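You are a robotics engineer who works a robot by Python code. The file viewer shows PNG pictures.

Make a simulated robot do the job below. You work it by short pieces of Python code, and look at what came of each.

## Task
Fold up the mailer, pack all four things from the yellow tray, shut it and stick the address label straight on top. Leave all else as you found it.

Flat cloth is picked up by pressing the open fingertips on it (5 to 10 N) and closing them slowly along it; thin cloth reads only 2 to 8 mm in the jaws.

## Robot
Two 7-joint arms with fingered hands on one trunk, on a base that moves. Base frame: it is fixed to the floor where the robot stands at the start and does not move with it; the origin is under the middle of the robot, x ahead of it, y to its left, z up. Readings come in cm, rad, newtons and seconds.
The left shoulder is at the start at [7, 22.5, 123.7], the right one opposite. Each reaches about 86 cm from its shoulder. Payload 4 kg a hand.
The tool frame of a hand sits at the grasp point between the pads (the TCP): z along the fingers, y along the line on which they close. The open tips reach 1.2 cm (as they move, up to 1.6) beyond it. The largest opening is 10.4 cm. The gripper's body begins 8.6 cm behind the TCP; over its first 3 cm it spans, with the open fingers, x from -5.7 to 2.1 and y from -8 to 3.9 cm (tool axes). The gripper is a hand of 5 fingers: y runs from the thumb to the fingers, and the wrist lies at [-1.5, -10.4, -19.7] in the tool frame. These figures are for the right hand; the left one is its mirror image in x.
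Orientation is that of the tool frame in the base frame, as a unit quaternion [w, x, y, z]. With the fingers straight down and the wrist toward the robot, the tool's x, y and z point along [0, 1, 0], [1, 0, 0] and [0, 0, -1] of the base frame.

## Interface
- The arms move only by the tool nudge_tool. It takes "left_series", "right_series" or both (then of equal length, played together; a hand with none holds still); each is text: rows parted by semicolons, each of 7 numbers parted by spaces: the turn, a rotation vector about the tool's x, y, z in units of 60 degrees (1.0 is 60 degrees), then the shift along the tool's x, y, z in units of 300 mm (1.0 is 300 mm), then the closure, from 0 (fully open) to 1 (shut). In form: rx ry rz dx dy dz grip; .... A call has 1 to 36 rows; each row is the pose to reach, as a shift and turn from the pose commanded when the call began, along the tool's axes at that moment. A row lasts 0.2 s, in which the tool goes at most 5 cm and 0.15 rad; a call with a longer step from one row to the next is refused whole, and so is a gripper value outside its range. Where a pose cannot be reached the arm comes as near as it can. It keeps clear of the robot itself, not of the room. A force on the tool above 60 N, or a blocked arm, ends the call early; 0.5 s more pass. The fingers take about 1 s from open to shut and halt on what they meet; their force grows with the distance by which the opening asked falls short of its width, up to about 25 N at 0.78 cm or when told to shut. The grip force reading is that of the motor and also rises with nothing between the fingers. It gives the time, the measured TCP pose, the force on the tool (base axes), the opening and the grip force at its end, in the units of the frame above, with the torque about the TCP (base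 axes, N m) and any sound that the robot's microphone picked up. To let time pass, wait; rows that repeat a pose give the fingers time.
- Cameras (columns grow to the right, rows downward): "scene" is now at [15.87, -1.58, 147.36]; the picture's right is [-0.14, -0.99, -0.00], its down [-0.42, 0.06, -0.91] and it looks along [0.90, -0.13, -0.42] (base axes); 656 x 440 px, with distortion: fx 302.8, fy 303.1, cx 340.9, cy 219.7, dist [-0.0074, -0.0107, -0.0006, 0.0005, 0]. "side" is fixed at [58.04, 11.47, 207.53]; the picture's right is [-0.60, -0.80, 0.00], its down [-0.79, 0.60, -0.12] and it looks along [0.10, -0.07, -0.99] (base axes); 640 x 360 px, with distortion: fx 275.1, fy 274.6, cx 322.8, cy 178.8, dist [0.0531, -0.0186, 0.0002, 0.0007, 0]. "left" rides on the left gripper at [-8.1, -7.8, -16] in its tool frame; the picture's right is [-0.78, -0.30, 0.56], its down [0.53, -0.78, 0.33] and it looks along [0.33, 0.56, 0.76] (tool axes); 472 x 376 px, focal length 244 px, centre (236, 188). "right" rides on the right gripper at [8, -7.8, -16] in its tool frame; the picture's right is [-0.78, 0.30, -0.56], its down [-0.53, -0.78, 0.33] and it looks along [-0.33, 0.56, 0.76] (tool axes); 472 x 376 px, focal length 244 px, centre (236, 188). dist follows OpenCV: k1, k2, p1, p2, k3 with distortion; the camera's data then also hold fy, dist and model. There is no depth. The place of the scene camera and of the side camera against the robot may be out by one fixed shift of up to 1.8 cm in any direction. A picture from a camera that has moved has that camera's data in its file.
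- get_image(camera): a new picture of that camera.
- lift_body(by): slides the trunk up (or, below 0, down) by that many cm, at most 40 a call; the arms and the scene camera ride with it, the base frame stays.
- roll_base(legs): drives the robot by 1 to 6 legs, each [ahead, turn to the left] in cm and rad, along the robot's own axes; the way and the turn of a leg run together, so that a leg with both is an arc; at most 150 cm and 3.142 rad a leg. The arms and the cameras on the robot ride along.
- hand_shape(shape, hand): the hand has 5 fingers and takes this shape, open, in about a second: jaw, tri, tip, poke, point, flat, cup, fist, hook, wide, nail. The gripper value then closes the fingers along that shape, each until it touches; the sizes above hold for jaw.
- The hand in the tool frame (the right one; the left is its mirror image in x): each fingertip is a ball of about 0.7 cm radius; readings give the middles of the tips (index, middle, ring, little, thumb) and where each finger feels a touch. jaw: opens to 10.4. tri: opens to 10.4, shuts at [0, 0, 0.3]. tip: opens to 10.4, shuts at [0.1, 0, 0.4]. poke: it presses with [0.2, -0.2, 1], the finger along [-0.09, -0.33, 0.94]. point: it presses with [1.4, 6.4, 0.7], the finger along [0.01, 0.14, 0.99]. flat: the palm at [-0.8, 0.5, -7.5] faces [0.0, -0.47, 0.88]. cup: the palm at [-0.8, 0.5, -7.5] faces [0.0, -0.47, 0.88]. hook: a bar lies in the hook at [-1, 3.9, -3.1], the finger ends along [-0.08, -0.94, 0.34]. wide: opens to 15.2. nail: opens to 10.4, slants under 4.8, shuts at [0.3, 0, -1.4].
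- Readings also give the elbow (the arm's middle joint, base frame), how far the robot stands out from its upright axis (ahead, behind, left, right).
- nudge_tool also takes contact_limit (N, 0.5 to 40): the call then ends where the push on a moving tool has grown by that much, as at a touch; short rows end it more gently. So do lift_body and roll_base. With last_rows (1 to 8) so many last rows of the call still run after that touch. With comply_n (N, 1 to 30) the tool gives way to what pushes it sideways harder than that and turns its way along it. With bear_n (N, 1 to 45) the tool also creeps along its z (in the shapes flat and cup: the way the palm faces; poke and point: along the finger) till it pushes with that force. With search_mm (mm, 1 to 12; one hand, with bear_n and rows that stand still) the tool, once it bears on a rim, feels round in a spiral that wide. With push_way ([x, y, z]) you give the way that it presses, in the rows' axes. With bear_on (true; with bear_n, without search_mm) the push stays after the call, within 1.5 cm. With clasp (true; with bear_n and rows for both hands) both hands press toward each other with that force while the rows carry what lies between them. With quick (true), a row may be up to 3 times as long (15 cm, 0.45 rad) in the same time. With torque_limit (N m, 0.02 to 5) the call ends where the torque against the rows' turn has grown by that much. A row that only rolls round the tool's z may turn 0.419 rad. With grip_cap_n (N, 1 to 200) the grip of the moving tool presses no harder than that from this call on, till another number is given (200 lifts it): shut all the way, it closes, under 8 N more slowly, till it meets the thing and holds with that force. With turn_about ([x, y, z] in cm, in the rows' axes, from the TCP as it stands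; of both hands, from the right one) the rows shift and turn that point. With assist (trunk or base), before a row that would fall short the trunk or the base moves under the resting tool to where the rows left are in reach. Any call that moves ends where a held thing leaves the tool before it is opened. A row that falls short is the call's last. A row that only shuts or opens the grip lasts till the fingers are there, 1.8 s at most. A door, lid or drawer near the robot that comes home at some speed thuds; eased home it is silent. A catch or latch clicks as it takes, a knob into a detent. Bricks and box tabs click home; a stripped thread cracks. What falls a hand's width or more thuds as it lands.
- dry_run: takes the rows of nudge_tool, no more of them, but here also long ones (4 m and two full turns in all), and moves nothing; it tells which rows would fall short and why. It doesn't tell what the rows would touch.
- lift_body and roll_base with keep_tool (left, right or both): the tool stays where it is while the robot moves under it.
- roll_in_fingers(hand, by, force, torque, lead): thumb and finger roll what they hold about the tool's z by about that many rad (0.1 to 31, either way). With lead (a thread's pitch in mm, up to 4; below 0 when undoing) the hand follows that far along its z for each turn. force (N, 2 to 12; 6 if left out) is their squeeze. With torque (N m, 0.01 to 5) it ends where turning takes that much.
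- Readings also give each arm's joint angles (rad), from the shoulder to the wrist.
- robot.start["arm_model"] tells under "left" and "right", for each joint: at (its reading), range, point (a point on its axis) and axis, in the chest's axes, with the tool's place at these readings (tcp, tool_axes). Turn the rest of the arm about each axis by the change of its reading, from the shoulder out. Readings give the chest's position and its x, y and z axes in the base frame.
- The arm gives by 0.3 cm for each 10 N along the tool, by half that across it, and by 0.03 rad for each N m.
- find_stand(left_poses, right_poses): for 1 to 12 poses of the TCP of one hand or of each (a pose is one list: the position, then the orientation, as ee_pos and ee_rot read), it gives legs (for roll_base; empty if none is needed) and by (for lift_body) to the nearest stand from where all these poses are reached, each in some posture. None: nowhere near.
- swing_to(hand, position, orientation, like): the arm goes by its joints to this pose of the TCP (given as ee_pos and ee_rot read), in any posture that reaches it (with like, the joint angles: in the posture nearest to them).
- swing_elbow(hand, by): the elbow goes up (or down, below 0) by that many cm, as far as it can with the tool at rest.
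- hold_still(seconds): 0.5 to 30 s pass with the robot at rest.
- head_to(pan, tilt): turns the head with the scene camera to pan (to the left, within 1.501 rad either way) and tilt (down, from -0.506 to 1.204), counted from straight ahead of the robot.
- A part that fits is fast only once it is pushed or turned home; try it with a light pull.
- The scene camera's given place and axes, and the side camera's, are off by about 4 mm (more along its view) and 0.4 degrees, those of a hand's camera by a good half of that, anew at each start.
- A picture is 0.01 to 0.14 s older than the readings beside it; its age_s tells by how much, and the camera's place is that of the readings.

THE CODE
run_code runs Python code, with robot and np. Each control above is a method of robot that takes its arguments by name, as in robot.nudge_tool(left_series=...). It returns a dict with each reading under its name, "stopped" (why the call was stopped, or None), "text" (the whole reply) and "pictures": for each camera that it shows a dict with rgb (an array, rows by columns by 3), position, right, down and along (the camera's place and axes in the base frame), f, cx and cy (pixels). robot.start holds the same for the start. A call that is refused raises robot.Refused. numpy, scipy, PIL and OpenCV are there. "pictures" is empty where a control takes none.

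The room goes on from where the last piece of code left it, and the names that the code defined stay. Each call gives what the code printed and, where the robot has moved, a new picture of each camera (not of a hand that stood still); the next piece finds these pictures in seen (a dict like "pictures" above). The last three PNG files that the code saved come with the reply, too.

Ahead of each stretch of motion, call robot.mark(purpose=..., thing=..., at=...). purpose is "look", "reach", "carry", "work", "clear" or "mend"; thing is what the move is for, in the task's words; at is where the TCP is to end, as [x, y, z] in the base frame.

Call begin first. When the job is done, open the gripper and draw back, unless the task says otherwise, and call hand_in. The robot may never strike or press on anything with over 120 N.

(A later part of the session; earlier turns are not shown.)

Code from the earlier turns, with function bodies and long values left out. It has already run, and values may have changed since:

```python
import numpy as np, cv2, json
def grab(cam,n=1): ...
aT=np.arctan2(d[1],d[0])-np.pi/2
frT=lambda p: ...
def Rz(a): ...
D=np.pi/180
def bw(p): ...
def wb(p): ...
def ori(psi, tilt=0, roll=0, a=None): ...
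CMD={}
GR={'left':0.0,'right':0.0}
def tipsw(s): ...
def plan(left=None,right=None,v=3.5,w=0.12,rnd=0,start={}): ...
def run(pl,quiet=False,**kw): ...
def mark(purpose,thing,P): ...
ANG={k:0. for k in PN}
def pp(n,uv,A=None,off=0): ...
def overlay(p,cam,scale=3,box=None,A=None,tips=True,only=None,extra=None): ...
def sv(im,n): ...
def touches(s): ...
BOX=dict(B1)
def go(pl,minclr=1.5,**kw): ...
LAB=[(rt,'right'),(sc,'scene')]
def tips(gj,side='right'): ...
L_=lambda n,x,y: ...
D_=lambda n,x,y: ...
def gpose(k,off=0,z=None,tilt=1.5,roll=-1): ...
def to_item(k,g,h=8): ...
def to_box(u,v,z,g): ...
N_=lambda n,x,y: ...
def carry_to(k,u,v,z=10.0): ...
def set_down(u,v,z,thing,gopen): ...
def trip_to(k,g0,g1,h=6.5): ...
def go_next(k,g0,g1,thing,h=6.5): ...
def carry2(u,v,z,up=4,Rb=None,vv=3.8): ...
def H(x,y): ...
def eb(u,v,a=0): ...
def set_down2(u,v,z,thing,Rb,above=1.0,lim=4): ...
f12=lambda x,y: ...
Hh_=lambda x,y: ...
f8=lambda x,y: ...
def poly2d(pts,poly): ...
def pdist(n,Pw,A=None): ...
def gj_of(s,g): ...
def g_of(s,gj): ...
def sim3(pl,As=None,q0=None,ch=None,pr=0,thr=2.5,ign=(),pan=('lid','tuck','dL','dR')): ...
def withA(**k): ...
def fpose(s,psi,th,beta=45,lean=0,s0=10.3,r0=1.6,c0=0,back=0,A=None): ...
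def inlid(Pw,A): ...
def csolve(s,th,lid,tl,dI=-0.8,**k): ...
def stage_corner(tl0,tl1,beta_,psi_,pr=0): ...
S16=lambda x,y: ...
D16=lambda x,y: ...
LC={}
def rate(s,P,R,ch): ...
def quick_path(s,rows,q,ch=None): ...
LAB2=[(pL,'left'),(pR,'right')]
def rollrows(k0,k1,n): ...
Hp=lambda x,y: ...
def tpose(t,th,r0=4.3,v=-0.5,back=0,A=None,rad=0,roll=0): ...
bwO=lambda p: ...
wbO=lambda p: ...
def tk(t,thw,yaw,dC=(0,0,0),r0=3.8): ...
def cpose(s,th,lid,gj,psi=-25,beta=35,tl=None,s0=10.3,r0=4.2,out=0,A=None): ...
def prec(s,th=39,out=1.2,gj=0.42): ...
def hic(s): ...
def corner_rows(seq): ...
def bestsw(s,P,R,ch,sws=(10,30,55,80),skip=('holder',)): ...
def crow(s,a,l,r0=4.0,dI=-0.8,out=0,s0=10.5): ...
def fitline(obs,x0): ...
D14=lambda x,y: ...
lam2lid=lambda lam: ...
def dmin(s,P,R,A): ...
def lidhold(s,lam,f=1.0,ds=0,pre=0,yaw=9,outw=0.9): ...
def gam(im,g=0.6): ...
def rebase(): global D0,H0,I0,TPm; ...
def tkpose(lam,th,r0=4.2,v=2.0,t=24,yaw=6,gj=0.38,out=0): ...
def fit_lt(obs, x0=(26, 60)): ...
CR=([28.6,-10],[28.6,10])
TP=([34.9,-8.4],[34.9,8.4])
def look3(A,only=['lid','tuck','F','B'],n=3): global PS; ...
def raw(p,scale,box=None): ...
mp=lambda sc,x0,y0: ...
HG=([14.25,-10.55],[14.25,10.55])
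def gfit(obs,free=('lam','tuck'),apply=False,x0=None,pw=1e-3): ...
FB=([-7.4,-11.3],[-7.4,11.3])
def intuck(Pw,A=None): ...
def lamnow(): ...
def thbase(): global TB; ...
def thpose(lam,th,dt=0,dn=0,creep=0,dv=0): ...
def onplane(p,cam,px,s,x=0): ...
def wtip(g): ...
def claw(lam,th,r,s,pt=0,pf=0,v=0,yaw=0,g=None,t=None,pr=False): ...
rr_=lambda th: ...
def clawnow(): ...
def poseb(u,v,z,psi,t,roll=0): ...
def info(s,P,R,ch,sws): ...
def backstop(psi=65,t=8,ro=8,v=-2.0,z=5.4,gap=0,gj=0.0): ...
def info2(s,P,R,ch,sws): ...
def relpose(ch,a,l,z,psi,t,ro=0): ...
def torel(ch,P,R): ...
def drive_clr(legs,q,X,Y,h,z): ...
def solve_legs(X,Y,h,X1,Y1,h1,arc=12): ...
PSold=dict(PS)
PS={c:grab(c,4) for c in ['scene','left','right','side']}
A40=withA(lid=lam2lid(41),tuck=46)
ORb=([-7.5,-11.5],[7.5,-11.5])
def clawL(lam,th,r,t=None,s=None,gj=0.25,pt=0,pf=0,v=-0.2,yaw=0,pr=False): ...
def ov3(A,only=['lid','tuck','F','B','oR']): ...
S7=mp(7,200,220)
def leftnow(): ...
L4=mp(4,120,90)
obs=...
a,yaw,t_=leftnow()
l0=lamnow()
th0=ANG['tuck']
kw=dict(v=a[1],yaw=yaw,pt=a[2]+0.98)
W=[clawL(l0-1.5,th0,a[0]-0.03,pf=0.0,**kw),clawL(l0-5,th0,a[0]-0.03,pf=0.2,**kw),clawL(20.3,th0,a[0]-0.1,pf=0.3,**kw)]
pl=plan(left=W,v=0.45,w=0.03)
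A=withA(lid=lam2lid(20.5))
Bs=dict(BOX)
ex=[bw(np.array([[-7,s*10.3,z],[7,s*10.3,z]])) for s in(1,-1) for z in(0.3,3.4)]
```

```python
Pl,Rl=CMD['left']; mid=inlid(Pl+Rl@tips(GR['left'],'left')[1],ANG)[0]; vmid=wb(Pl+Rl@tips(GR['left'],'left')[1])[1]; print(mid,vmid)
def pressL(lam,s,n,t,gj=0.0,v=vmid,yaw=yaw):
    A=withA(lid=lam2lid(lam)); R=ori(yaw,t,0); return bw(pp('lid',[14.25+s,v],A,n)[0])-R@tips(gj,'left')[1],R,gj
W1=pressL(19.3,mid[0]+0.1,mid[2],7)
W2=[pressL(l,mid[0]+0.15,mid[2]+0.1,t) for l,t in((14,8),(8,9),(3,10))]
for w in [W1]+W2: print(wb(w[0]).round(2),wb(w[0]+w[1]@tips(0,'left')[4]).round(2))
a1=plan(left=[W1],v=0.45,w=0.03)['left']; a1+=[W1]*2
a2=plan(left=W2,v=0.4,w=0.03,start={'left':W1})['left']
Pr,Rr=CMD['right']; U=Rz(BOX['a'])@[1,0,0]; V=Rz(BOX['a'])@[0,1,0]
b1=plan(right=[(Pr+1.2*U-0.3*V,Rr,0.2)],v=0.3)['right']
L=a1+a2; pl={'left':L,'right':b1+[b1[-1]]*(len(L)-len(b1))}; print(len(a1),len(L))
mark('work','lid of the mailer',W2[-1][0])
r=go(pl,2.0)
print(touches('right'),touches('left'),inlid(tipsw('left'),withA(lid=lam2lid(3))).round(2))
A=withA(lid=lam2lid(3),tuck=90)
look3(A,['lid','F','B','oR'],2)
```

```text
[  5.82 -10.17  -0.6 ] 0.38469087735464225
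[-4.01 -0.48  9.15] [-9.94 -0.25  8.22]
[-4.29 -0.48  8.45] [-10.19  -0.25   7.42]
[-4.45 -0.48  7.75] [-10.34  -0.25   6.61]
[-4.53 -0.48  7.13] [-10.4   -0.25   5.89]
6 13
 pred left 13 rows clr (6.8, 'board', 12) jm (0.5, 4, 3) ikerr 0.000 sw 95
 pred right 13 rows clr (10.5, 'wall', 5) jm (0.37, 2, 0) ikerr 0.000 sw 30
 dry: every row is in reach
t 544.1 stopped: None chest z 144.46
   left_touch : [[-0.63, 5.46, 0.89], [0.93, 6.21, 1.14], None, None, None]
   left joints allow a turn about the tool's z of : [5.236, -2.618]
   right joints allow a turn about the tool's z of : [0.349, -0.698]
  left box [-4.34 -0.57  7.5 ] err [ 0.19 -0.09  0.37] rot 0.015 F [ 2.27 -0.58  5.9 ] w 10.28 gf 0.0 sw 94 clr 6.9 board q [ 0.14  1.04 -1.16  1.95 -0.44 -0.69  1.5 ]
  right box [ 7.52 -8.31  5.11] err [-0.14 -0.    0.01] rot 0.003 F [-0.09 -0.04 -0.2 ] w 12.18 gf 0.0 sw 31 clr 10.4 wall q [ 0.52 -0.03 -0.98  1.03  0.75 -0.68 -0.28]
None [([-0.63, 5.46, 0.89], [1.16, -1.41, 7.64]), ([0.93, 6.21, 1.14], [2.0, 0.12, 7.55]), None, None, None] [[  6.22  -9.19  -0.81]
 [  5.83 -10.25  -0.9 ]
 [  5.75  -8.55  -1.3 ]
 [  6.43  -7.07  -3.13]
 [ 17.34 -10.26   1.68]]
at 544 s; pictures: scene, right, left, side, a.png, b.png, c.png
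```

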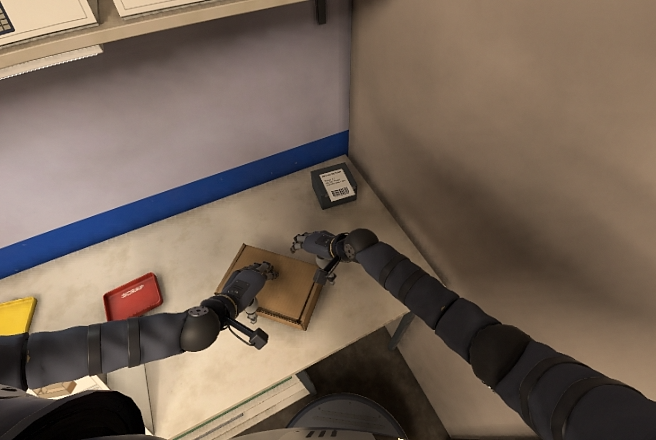

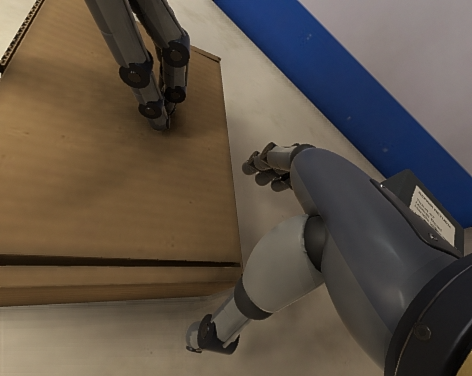

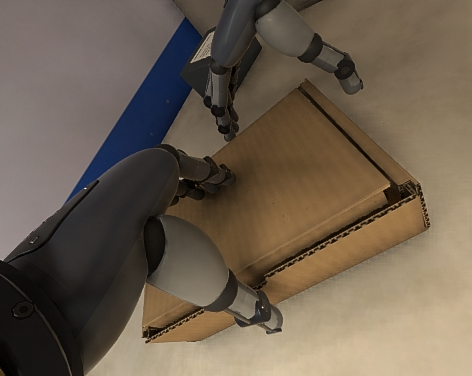

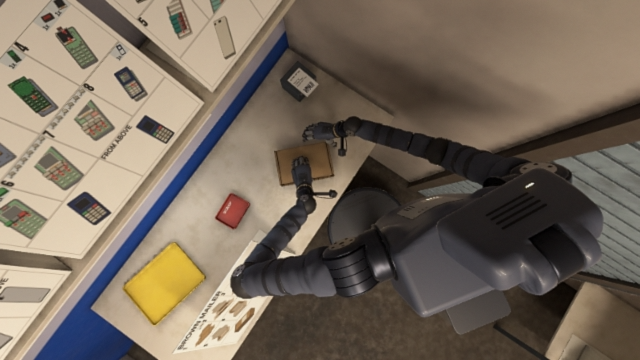

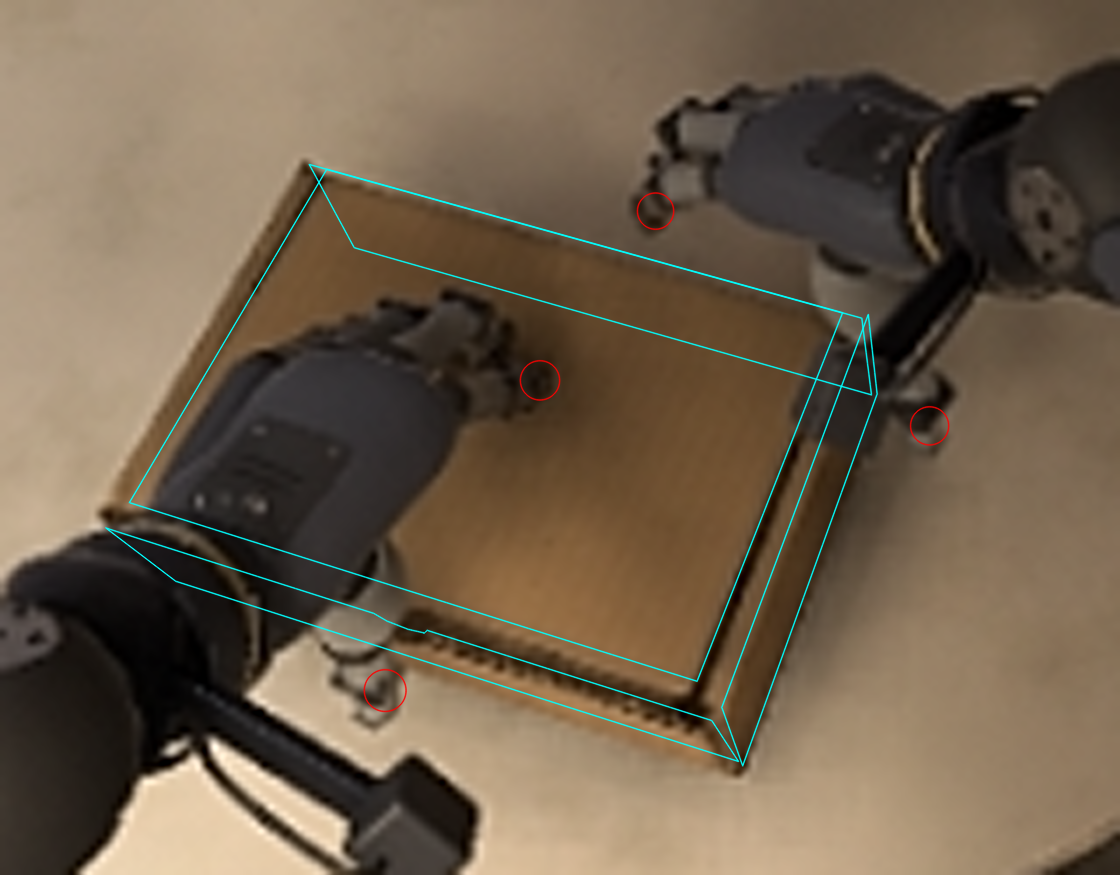

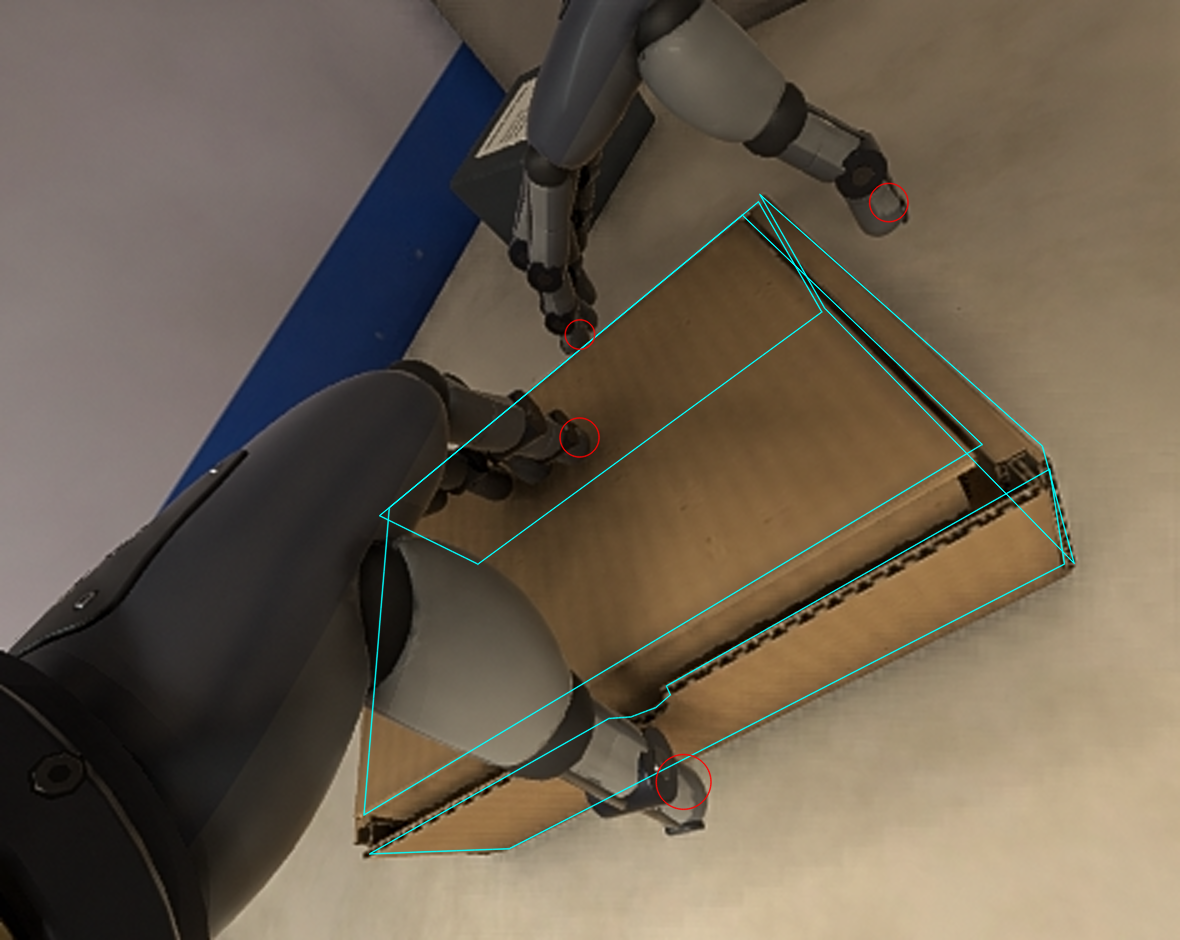

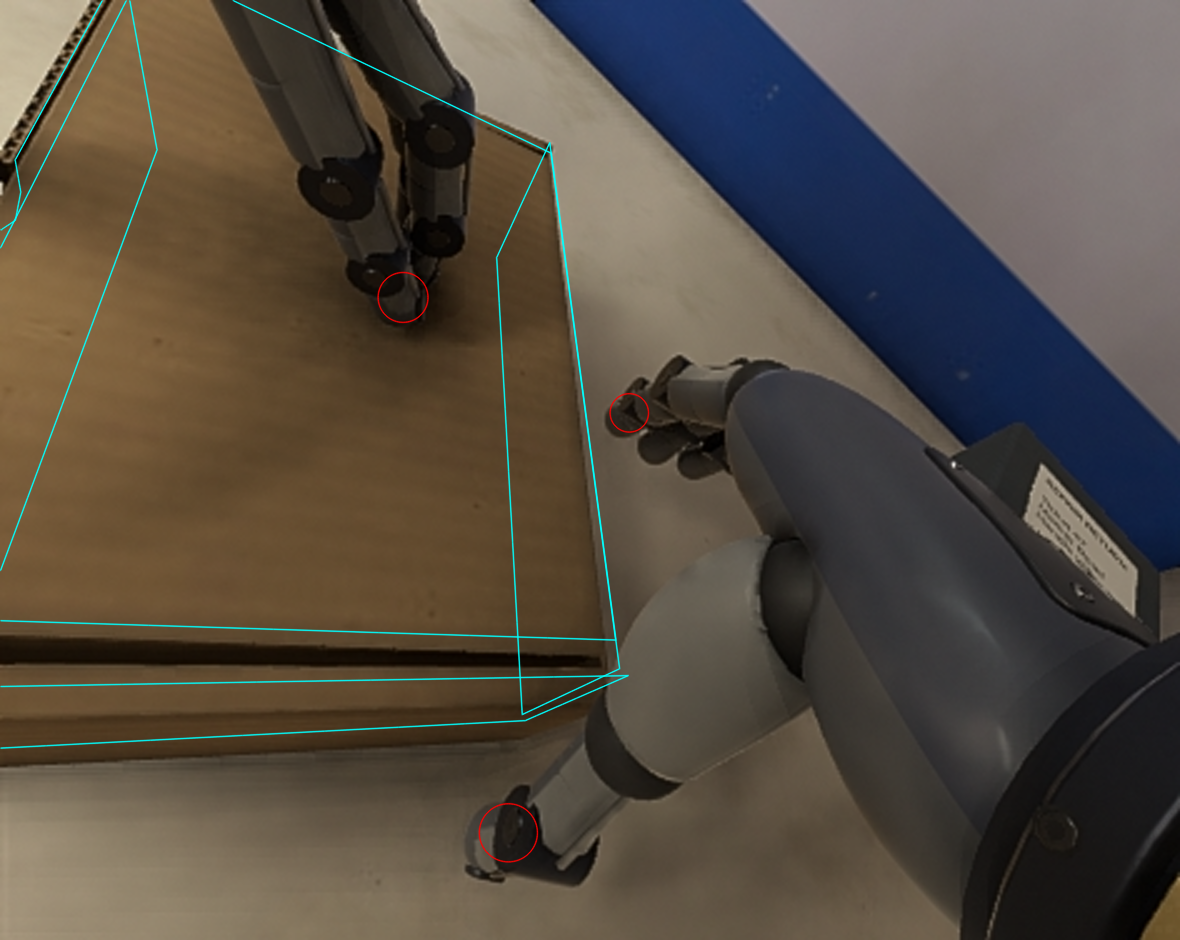

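```python
P,R=CMD['left']
mark('work','lid of the mailer',P-[0,0,0.7])
r=run({'left':[(P,R,GR['left'])]*14},bear_n=14,push_way=(R.T@np.array([0,0,-1.])).tolist())
print(r['text'][-400:])
print(touches('left'),inlid(tipsw('left'),withA(lid=lam2lid(0))).round(2))
A=withA(lid=lam2lid(0),tuck=90)
look3(A,['lid','F','B','oR'],2)
sv(raw(PS['left'],4,(120,60,472,376)),'b.png')
```

```text
t 547.3 stopped: None chest z 144.46
   left_mean force : [0.16, 1.04, 12.89]
   left_touch : [None, [1.07, 6.13, 1.12], None, None, None]
   right_mean force : [-0.16, -0.05, 0.06]
   left joints allow a turn about the tool's z of : [5.236, -2.793]
  left box [-4.39 -0.48  7.16] err [ 0.07 -0.06  0.86] rot 0.000 F [-1.58  1.69 14.2 ] w 10.11 gf 0.1 sw 94 clr 6.9 board q [ 0.12  1.03 -1.14  1.93 -0.49 -0.69  1.53]
  right box [ 7.6  -8.42  5.08] err [-0.06 -0.11 -0.02] rot 0.004 F [ 0.84 -0.37  0.7 ] w 12.18 gf 0.1 sw 31 clr 10.6 wall q [ 0.52 -0.03 -0.98  1.03  0.75 -0.68 -0.28]
 -0.682, -0.283]
right_elbow: [50.98, -30.98, 116.22]
left joints allow a turn about the tool's z of: [5.236, -2.793]
trunk travel left (down, up): [-93.9, 0.1]
robot x, y, heading: [32.71, -5.14, -0.265]
stands out: [56.7, 27.0, 57.5, 30.8]
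chest position: [32.59, -5.29, 144.46]
chest axes: [[0.9645, -0.264, 0.0015], [0.2639, 0.9645, 0.0003], [-0.0015, 0.0001, 1.0]]
head pan, tilt: [0.119, 0.949]
[None, ([1.07, 6.13, 1.12], [1.88, 0.36, 7.35]), None, None, None] [[  6.04  -9.29  -1.13]
 [  5.83 -10.16  -0.99]
 [  5.75  -8.45  -1.39]
 [  6.37  -6.99  -3.25]
 [ 17.42 -10.35   1.22]]
at 547 s; pictures: scene, side, a.png, c.png, b.png
```

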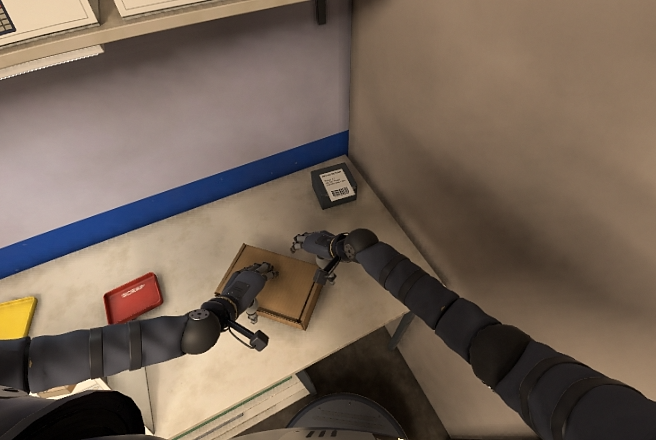

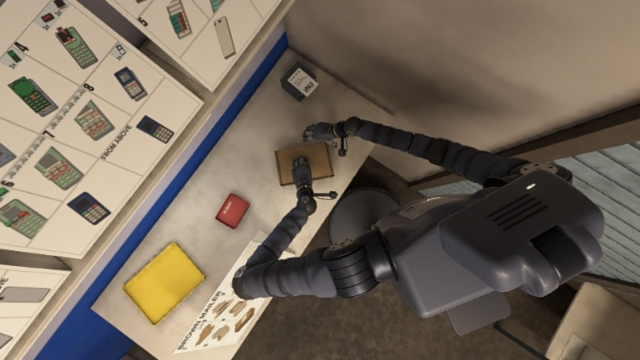

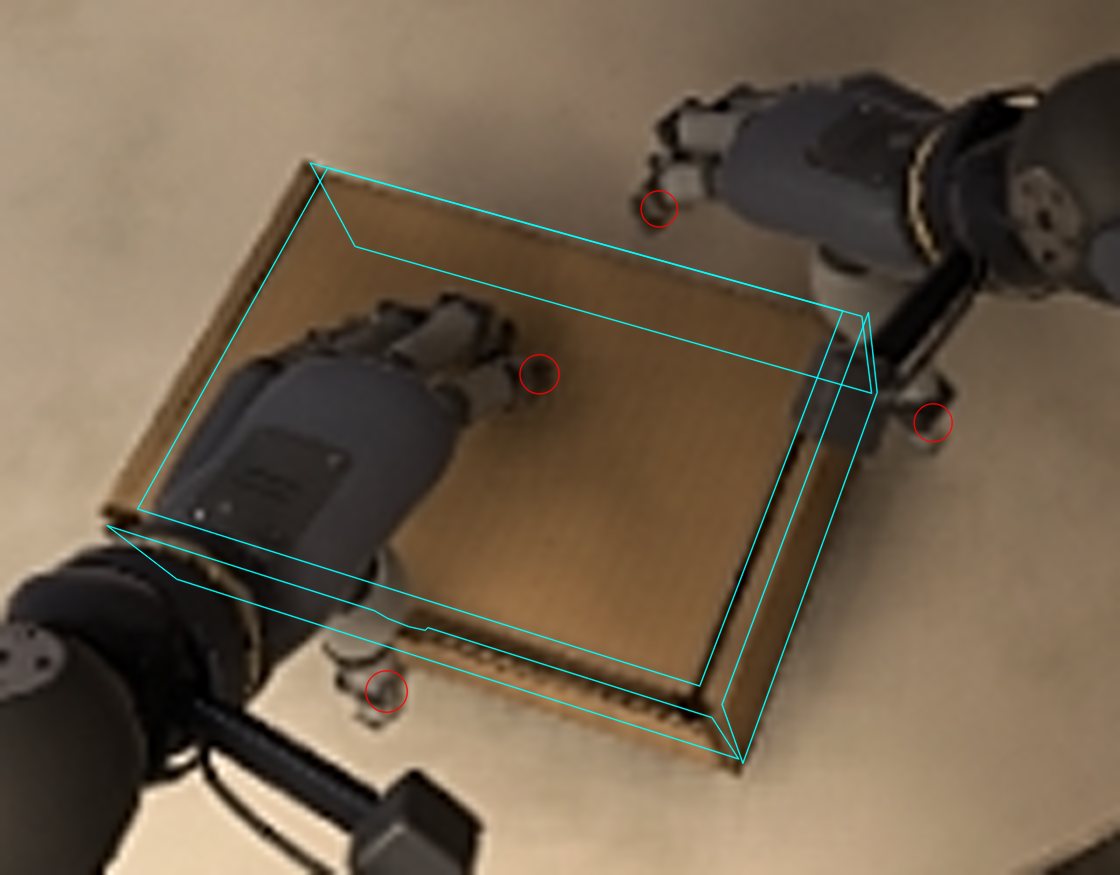

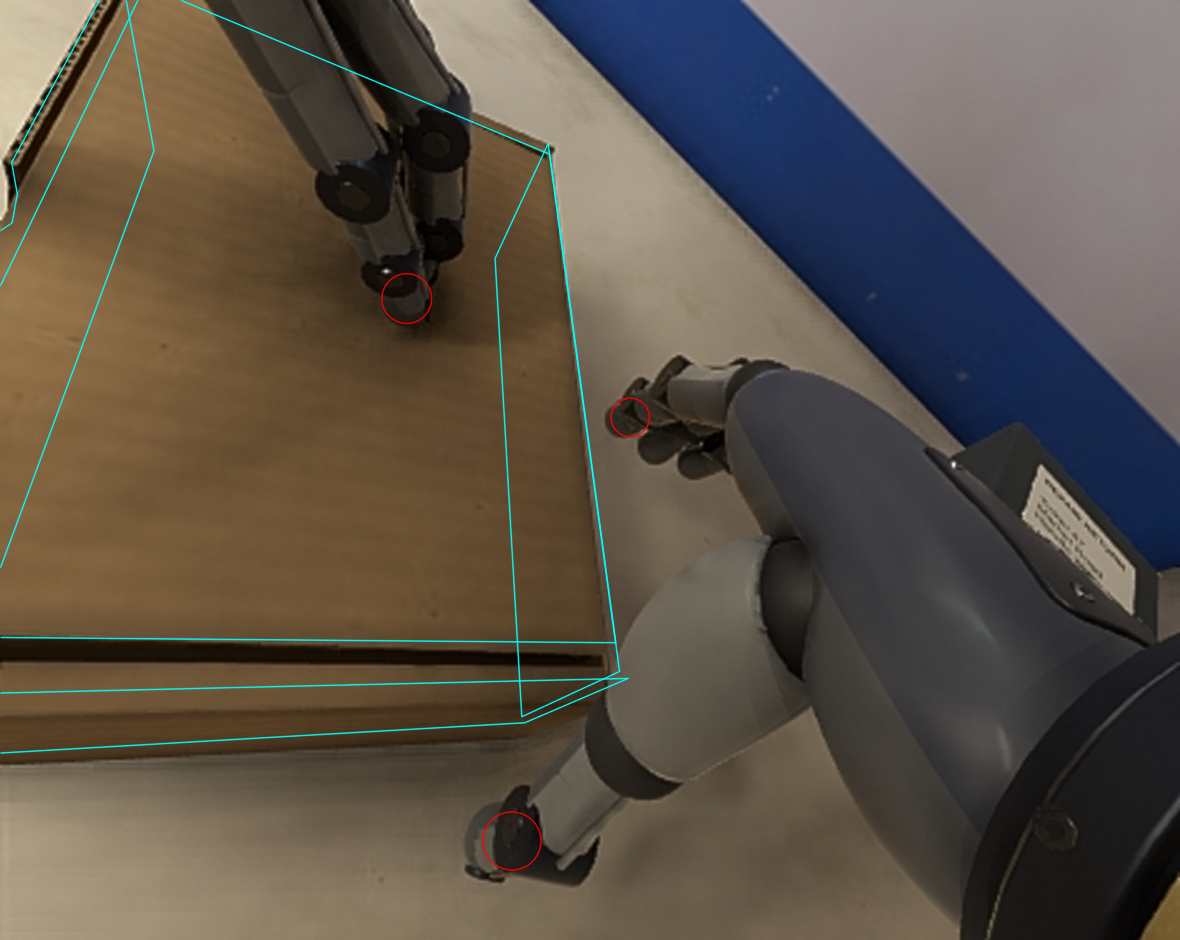

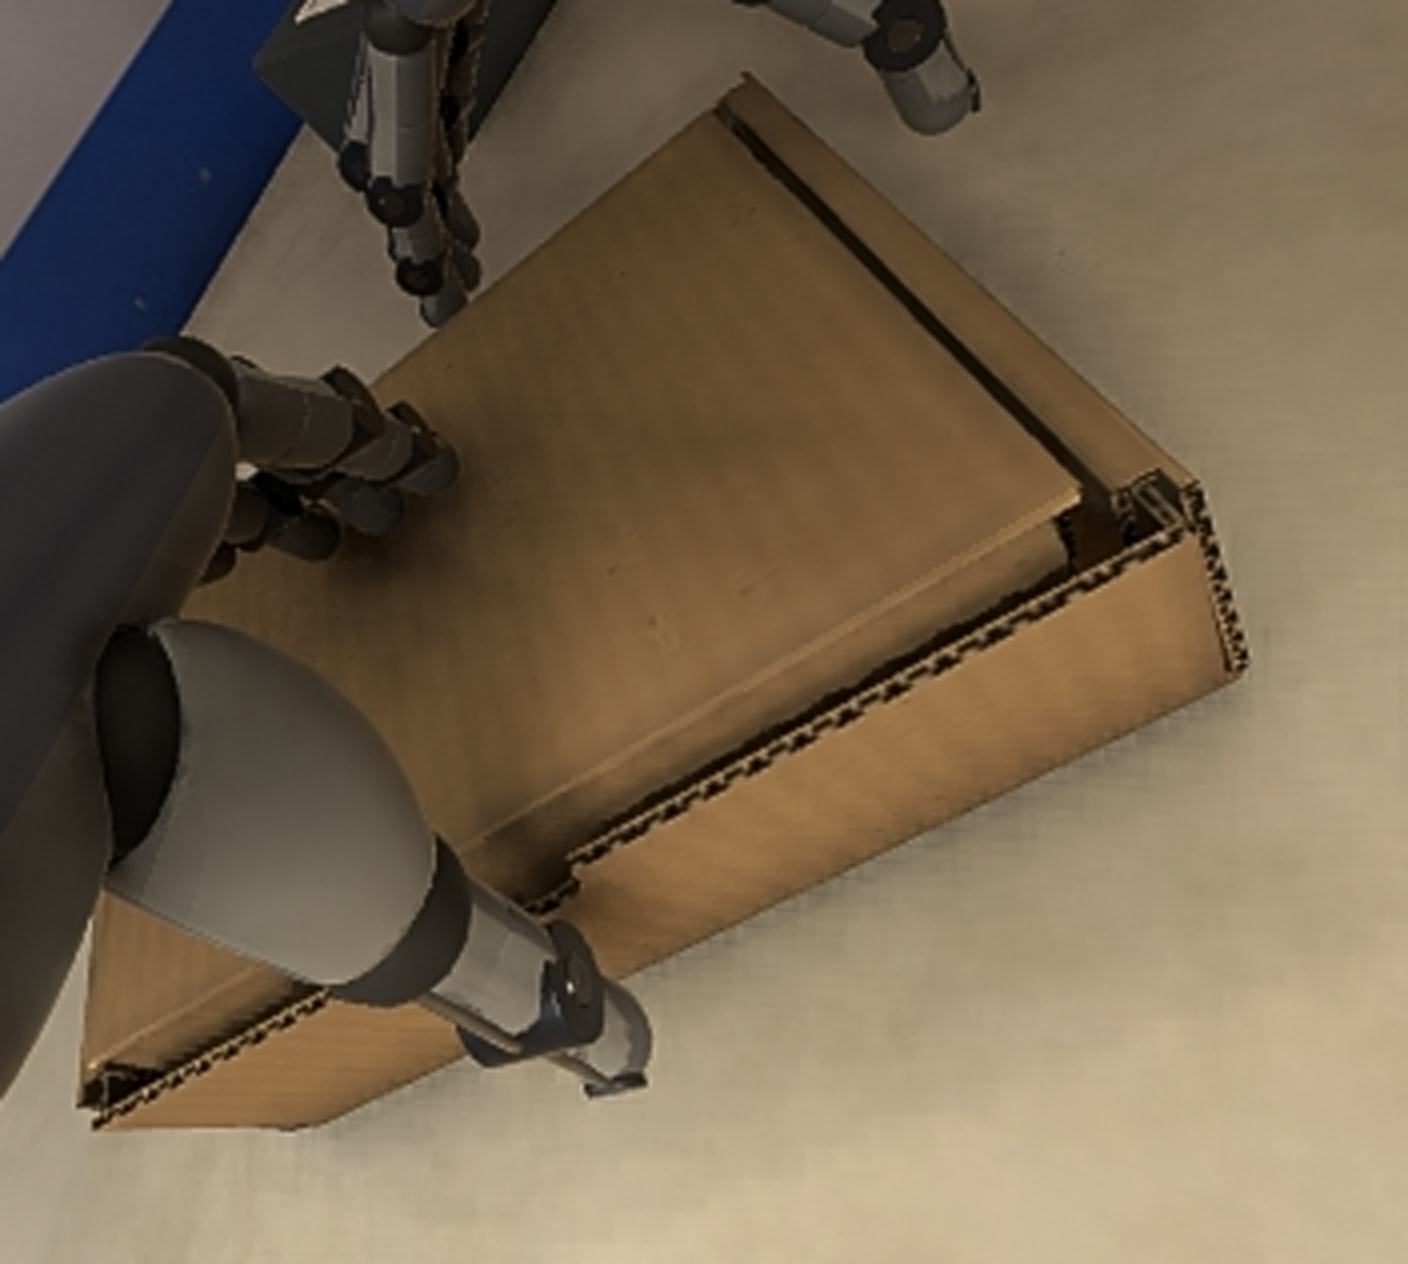

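```python
P,R=CMD['left']; PSp=dict(PS)
pl=plan(left=[(P+[0,0,8],R,None)],v=2.0)
mark('clear','lid of the mailer',P+[0,0,8])
r=go(pl,2.0)
look3(A,['lid','F','B','oR'],2)
sv(raw(PS['left'],4,(120,60,472,376)),'b.png')
sv(raw(PS['right'],2.5),'c.png')
```

```text
pred left 6 rows clr (6.8, 'board', 0) jm (0.35, 4, 5) ikerr 0.000 sw 96
 dry: every row is in reach
t 548.9 stopped: None chest z 144.28
   left joints allow a turn about the tool's z of : [0.698, -2.094]
  left box [-4.28 -0.31 14.41] err [0.17 0.11 0.11] rot 0.035 F [ 0.26 -0.54 -0.9 ] w 10.16 gf 0.1 sw 95 clr 10.0 board q [ 0.2   1.18 -1.13  2.18 -0.23 -0.79  1.39]
  right box [ 7.65 -8.47  5.05] err [-0.01 -0.16 -0.05] rot 0.004 F [-0.   -0.22  0.3 ] w 12.18 gf 0.0 sw 30 clr 10.5 wall q [ 0.52 -0.03 -0.98  1.03  0.75 -0.68 -0.28]
at 549 s; pictures: scene, left, side, a.png, b.png, c.png
```

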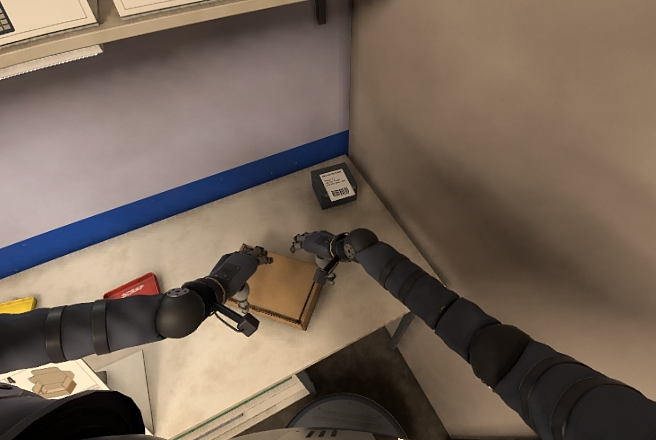

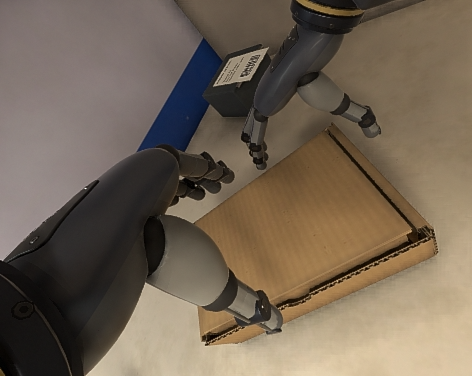

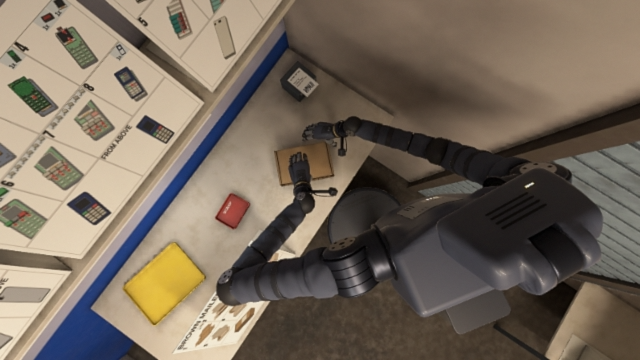

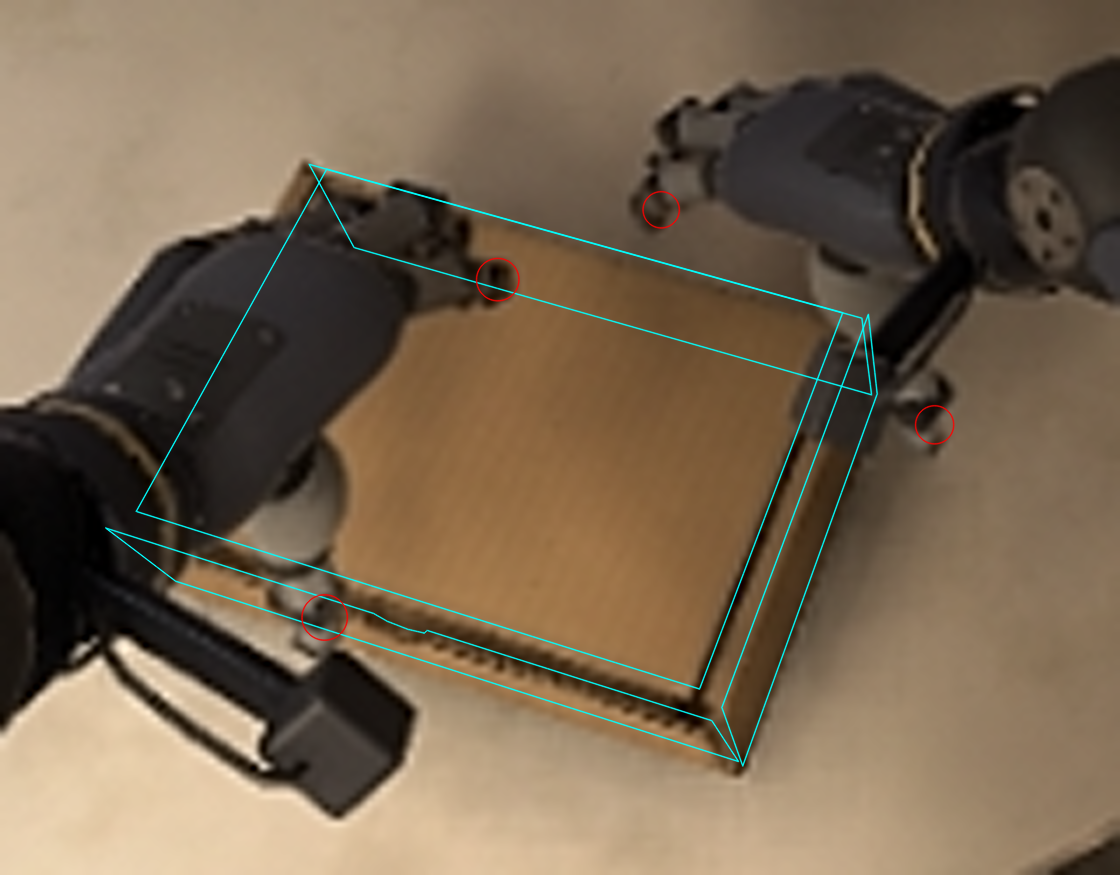

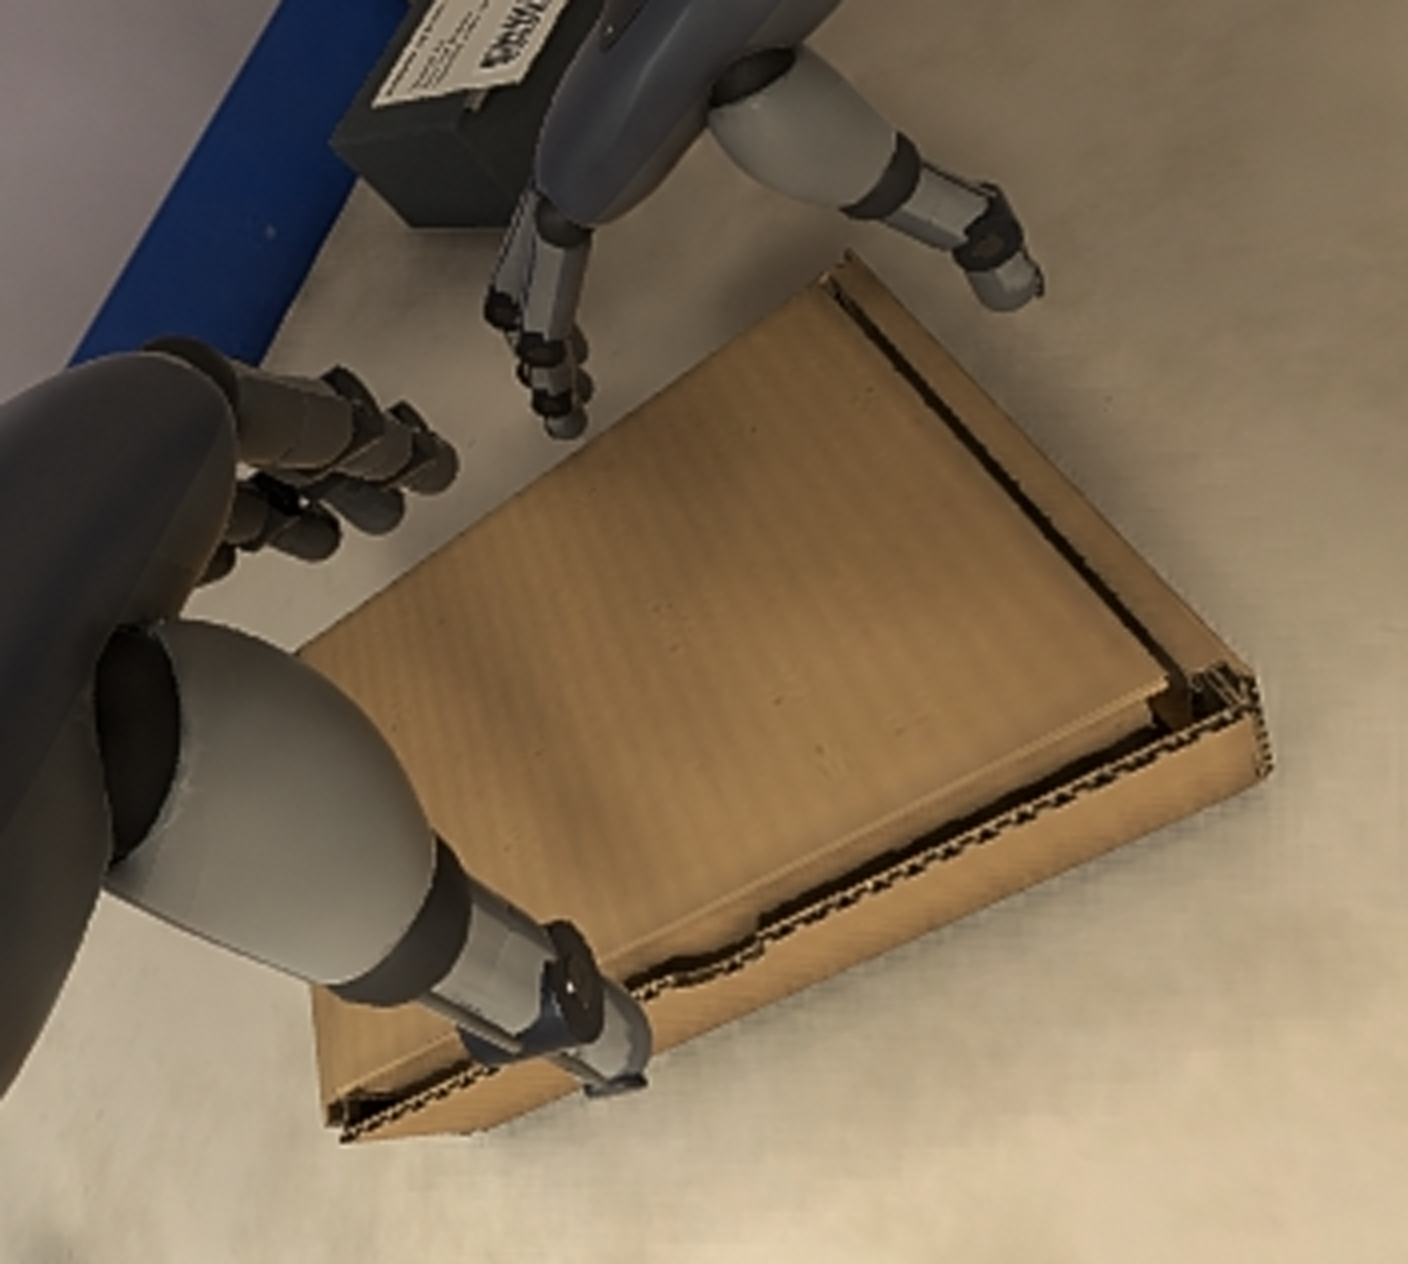

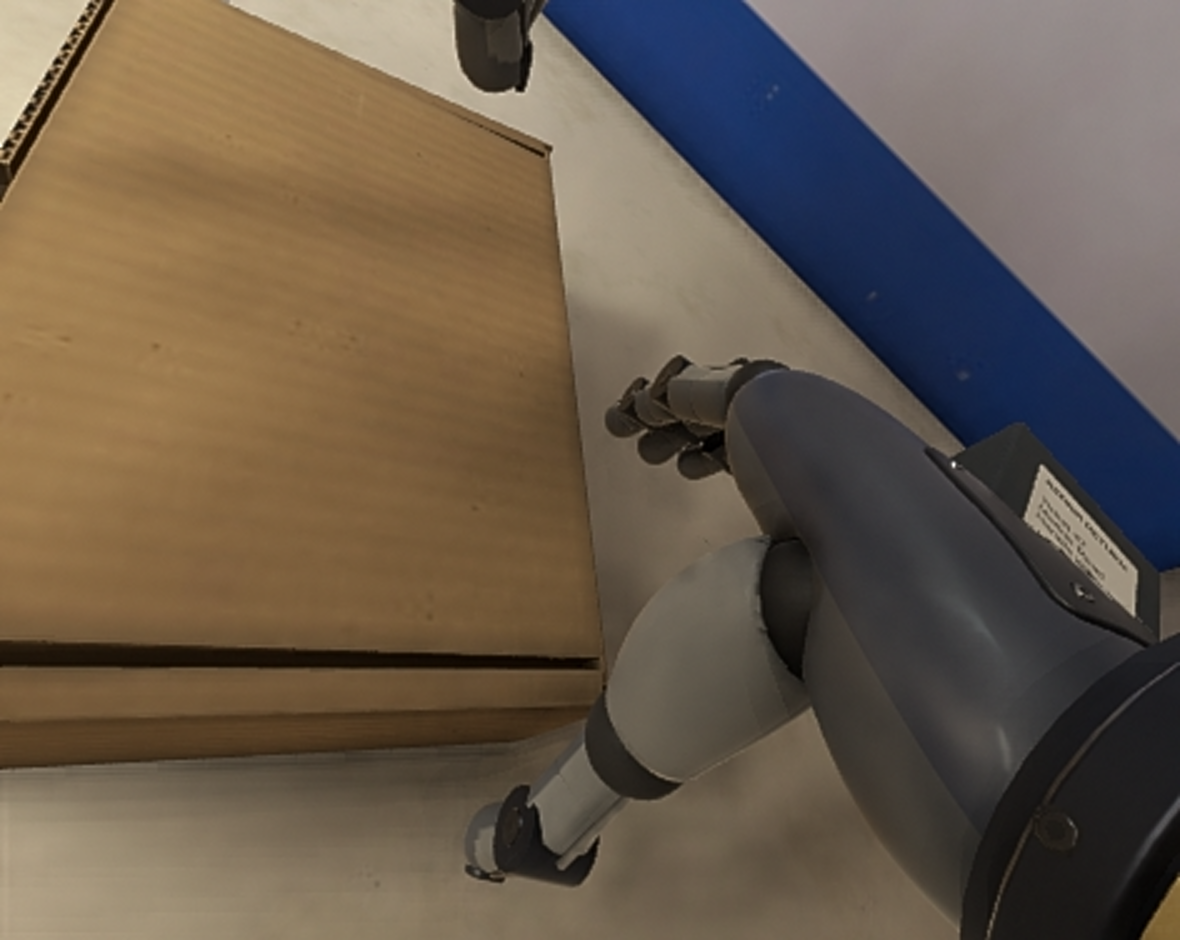

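```python
L4=mp(4,120,60); PS['side']=grab('side',6)
ANG['tuck']=89
obs=[('scene','oL',[7.5,18.45],S7(304,161)),('scene','lid',HG,S7(560,241)),('scene','lid',HG,S7(750,297)),('scene','oR',[-7.5,-11.5],S7(742,774)),('scene','lid',CR,S7(500,638)),('scene','lid',CR,S7(650,686)),('scene','F',FB,S7(600,729)),
     ('left','lid',HG,L4(700,370)),('left','lid',HG,L4(400,580)),('left','lid',CR,L4(700,915)),('left','lid',CR,L4(1100,717)),('left','F',[-14.2,11.3],L4(342,1140)),('left','F',[-14.2,-11.3],L4(1255,710)),('left','F',FB,L4(900,947)),('left','oR',[7.5,-18.45],L4(848,251)),('left','oR',[-7.5,-11.5],L4(1272,770)),('left','oL',[-7.5,11.5],L4(465,1136)),
     ('right','lid',HG,Hp(557,230)),('right','lid',HG,Hp(595,570)),('right','oR',ORb,Hp(100,763)),('right','oR',ORb,Hp(450,745)),('right','lid',CR,Hp(60,98)),('right','oL',[7.5,18.45],Hp(552,147))]
x=gfit(obs,('lam','F'),x0=[1,85],apply=True)
print(type(LAB),type(LAB2),LC if 'LC' in globals() else None)
for nm,Lb_ in(('LAB',LAB),('LAB2',LAB2)):
    if isinstance(Lb_,dict): print(nm,list(Lb_.keys()))
sv(raw(PS['scene'],14,(300,155,370,220)),'a.png')
sv(raw(PS['side'],16,(272,55,328,108)),'b.png')
sv(raw(PSold['left'],10,(195,55,275,130)),'c.png')
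```

```text
du dv yaw [-0.26 -0.05 -0.88] {'lam': np.float64(1.5), 'F': np.float64(86.8)} res [ 0.2 -0.2 -0.3 -0.3 -0.4  0.5 -1.3 -1.1  0.3 -0.6 -0.2 -0.2 -0.3  0.4 -0.1  0.6 -0.5  0.8  1.  -0.2  1.3  1.5  2.9 -0.   0.1  0.5  1.7  1.3 -1.1 -0.4 -1.6]
T [ 77.4 -19.8  85. ] alpha -45.2
<class 'list'> <class 'list'> {'BL': array([113.68,  -9.73,  91.85]), 'BR': array([115.63, -17.55,  91.45]), 'FR': array([103.79, -19.74,  91.9 ]), 'FL': array([102.5 , -12.39,  91.32])}
at 549 s; pictures: a.png, b.png, c.png
```

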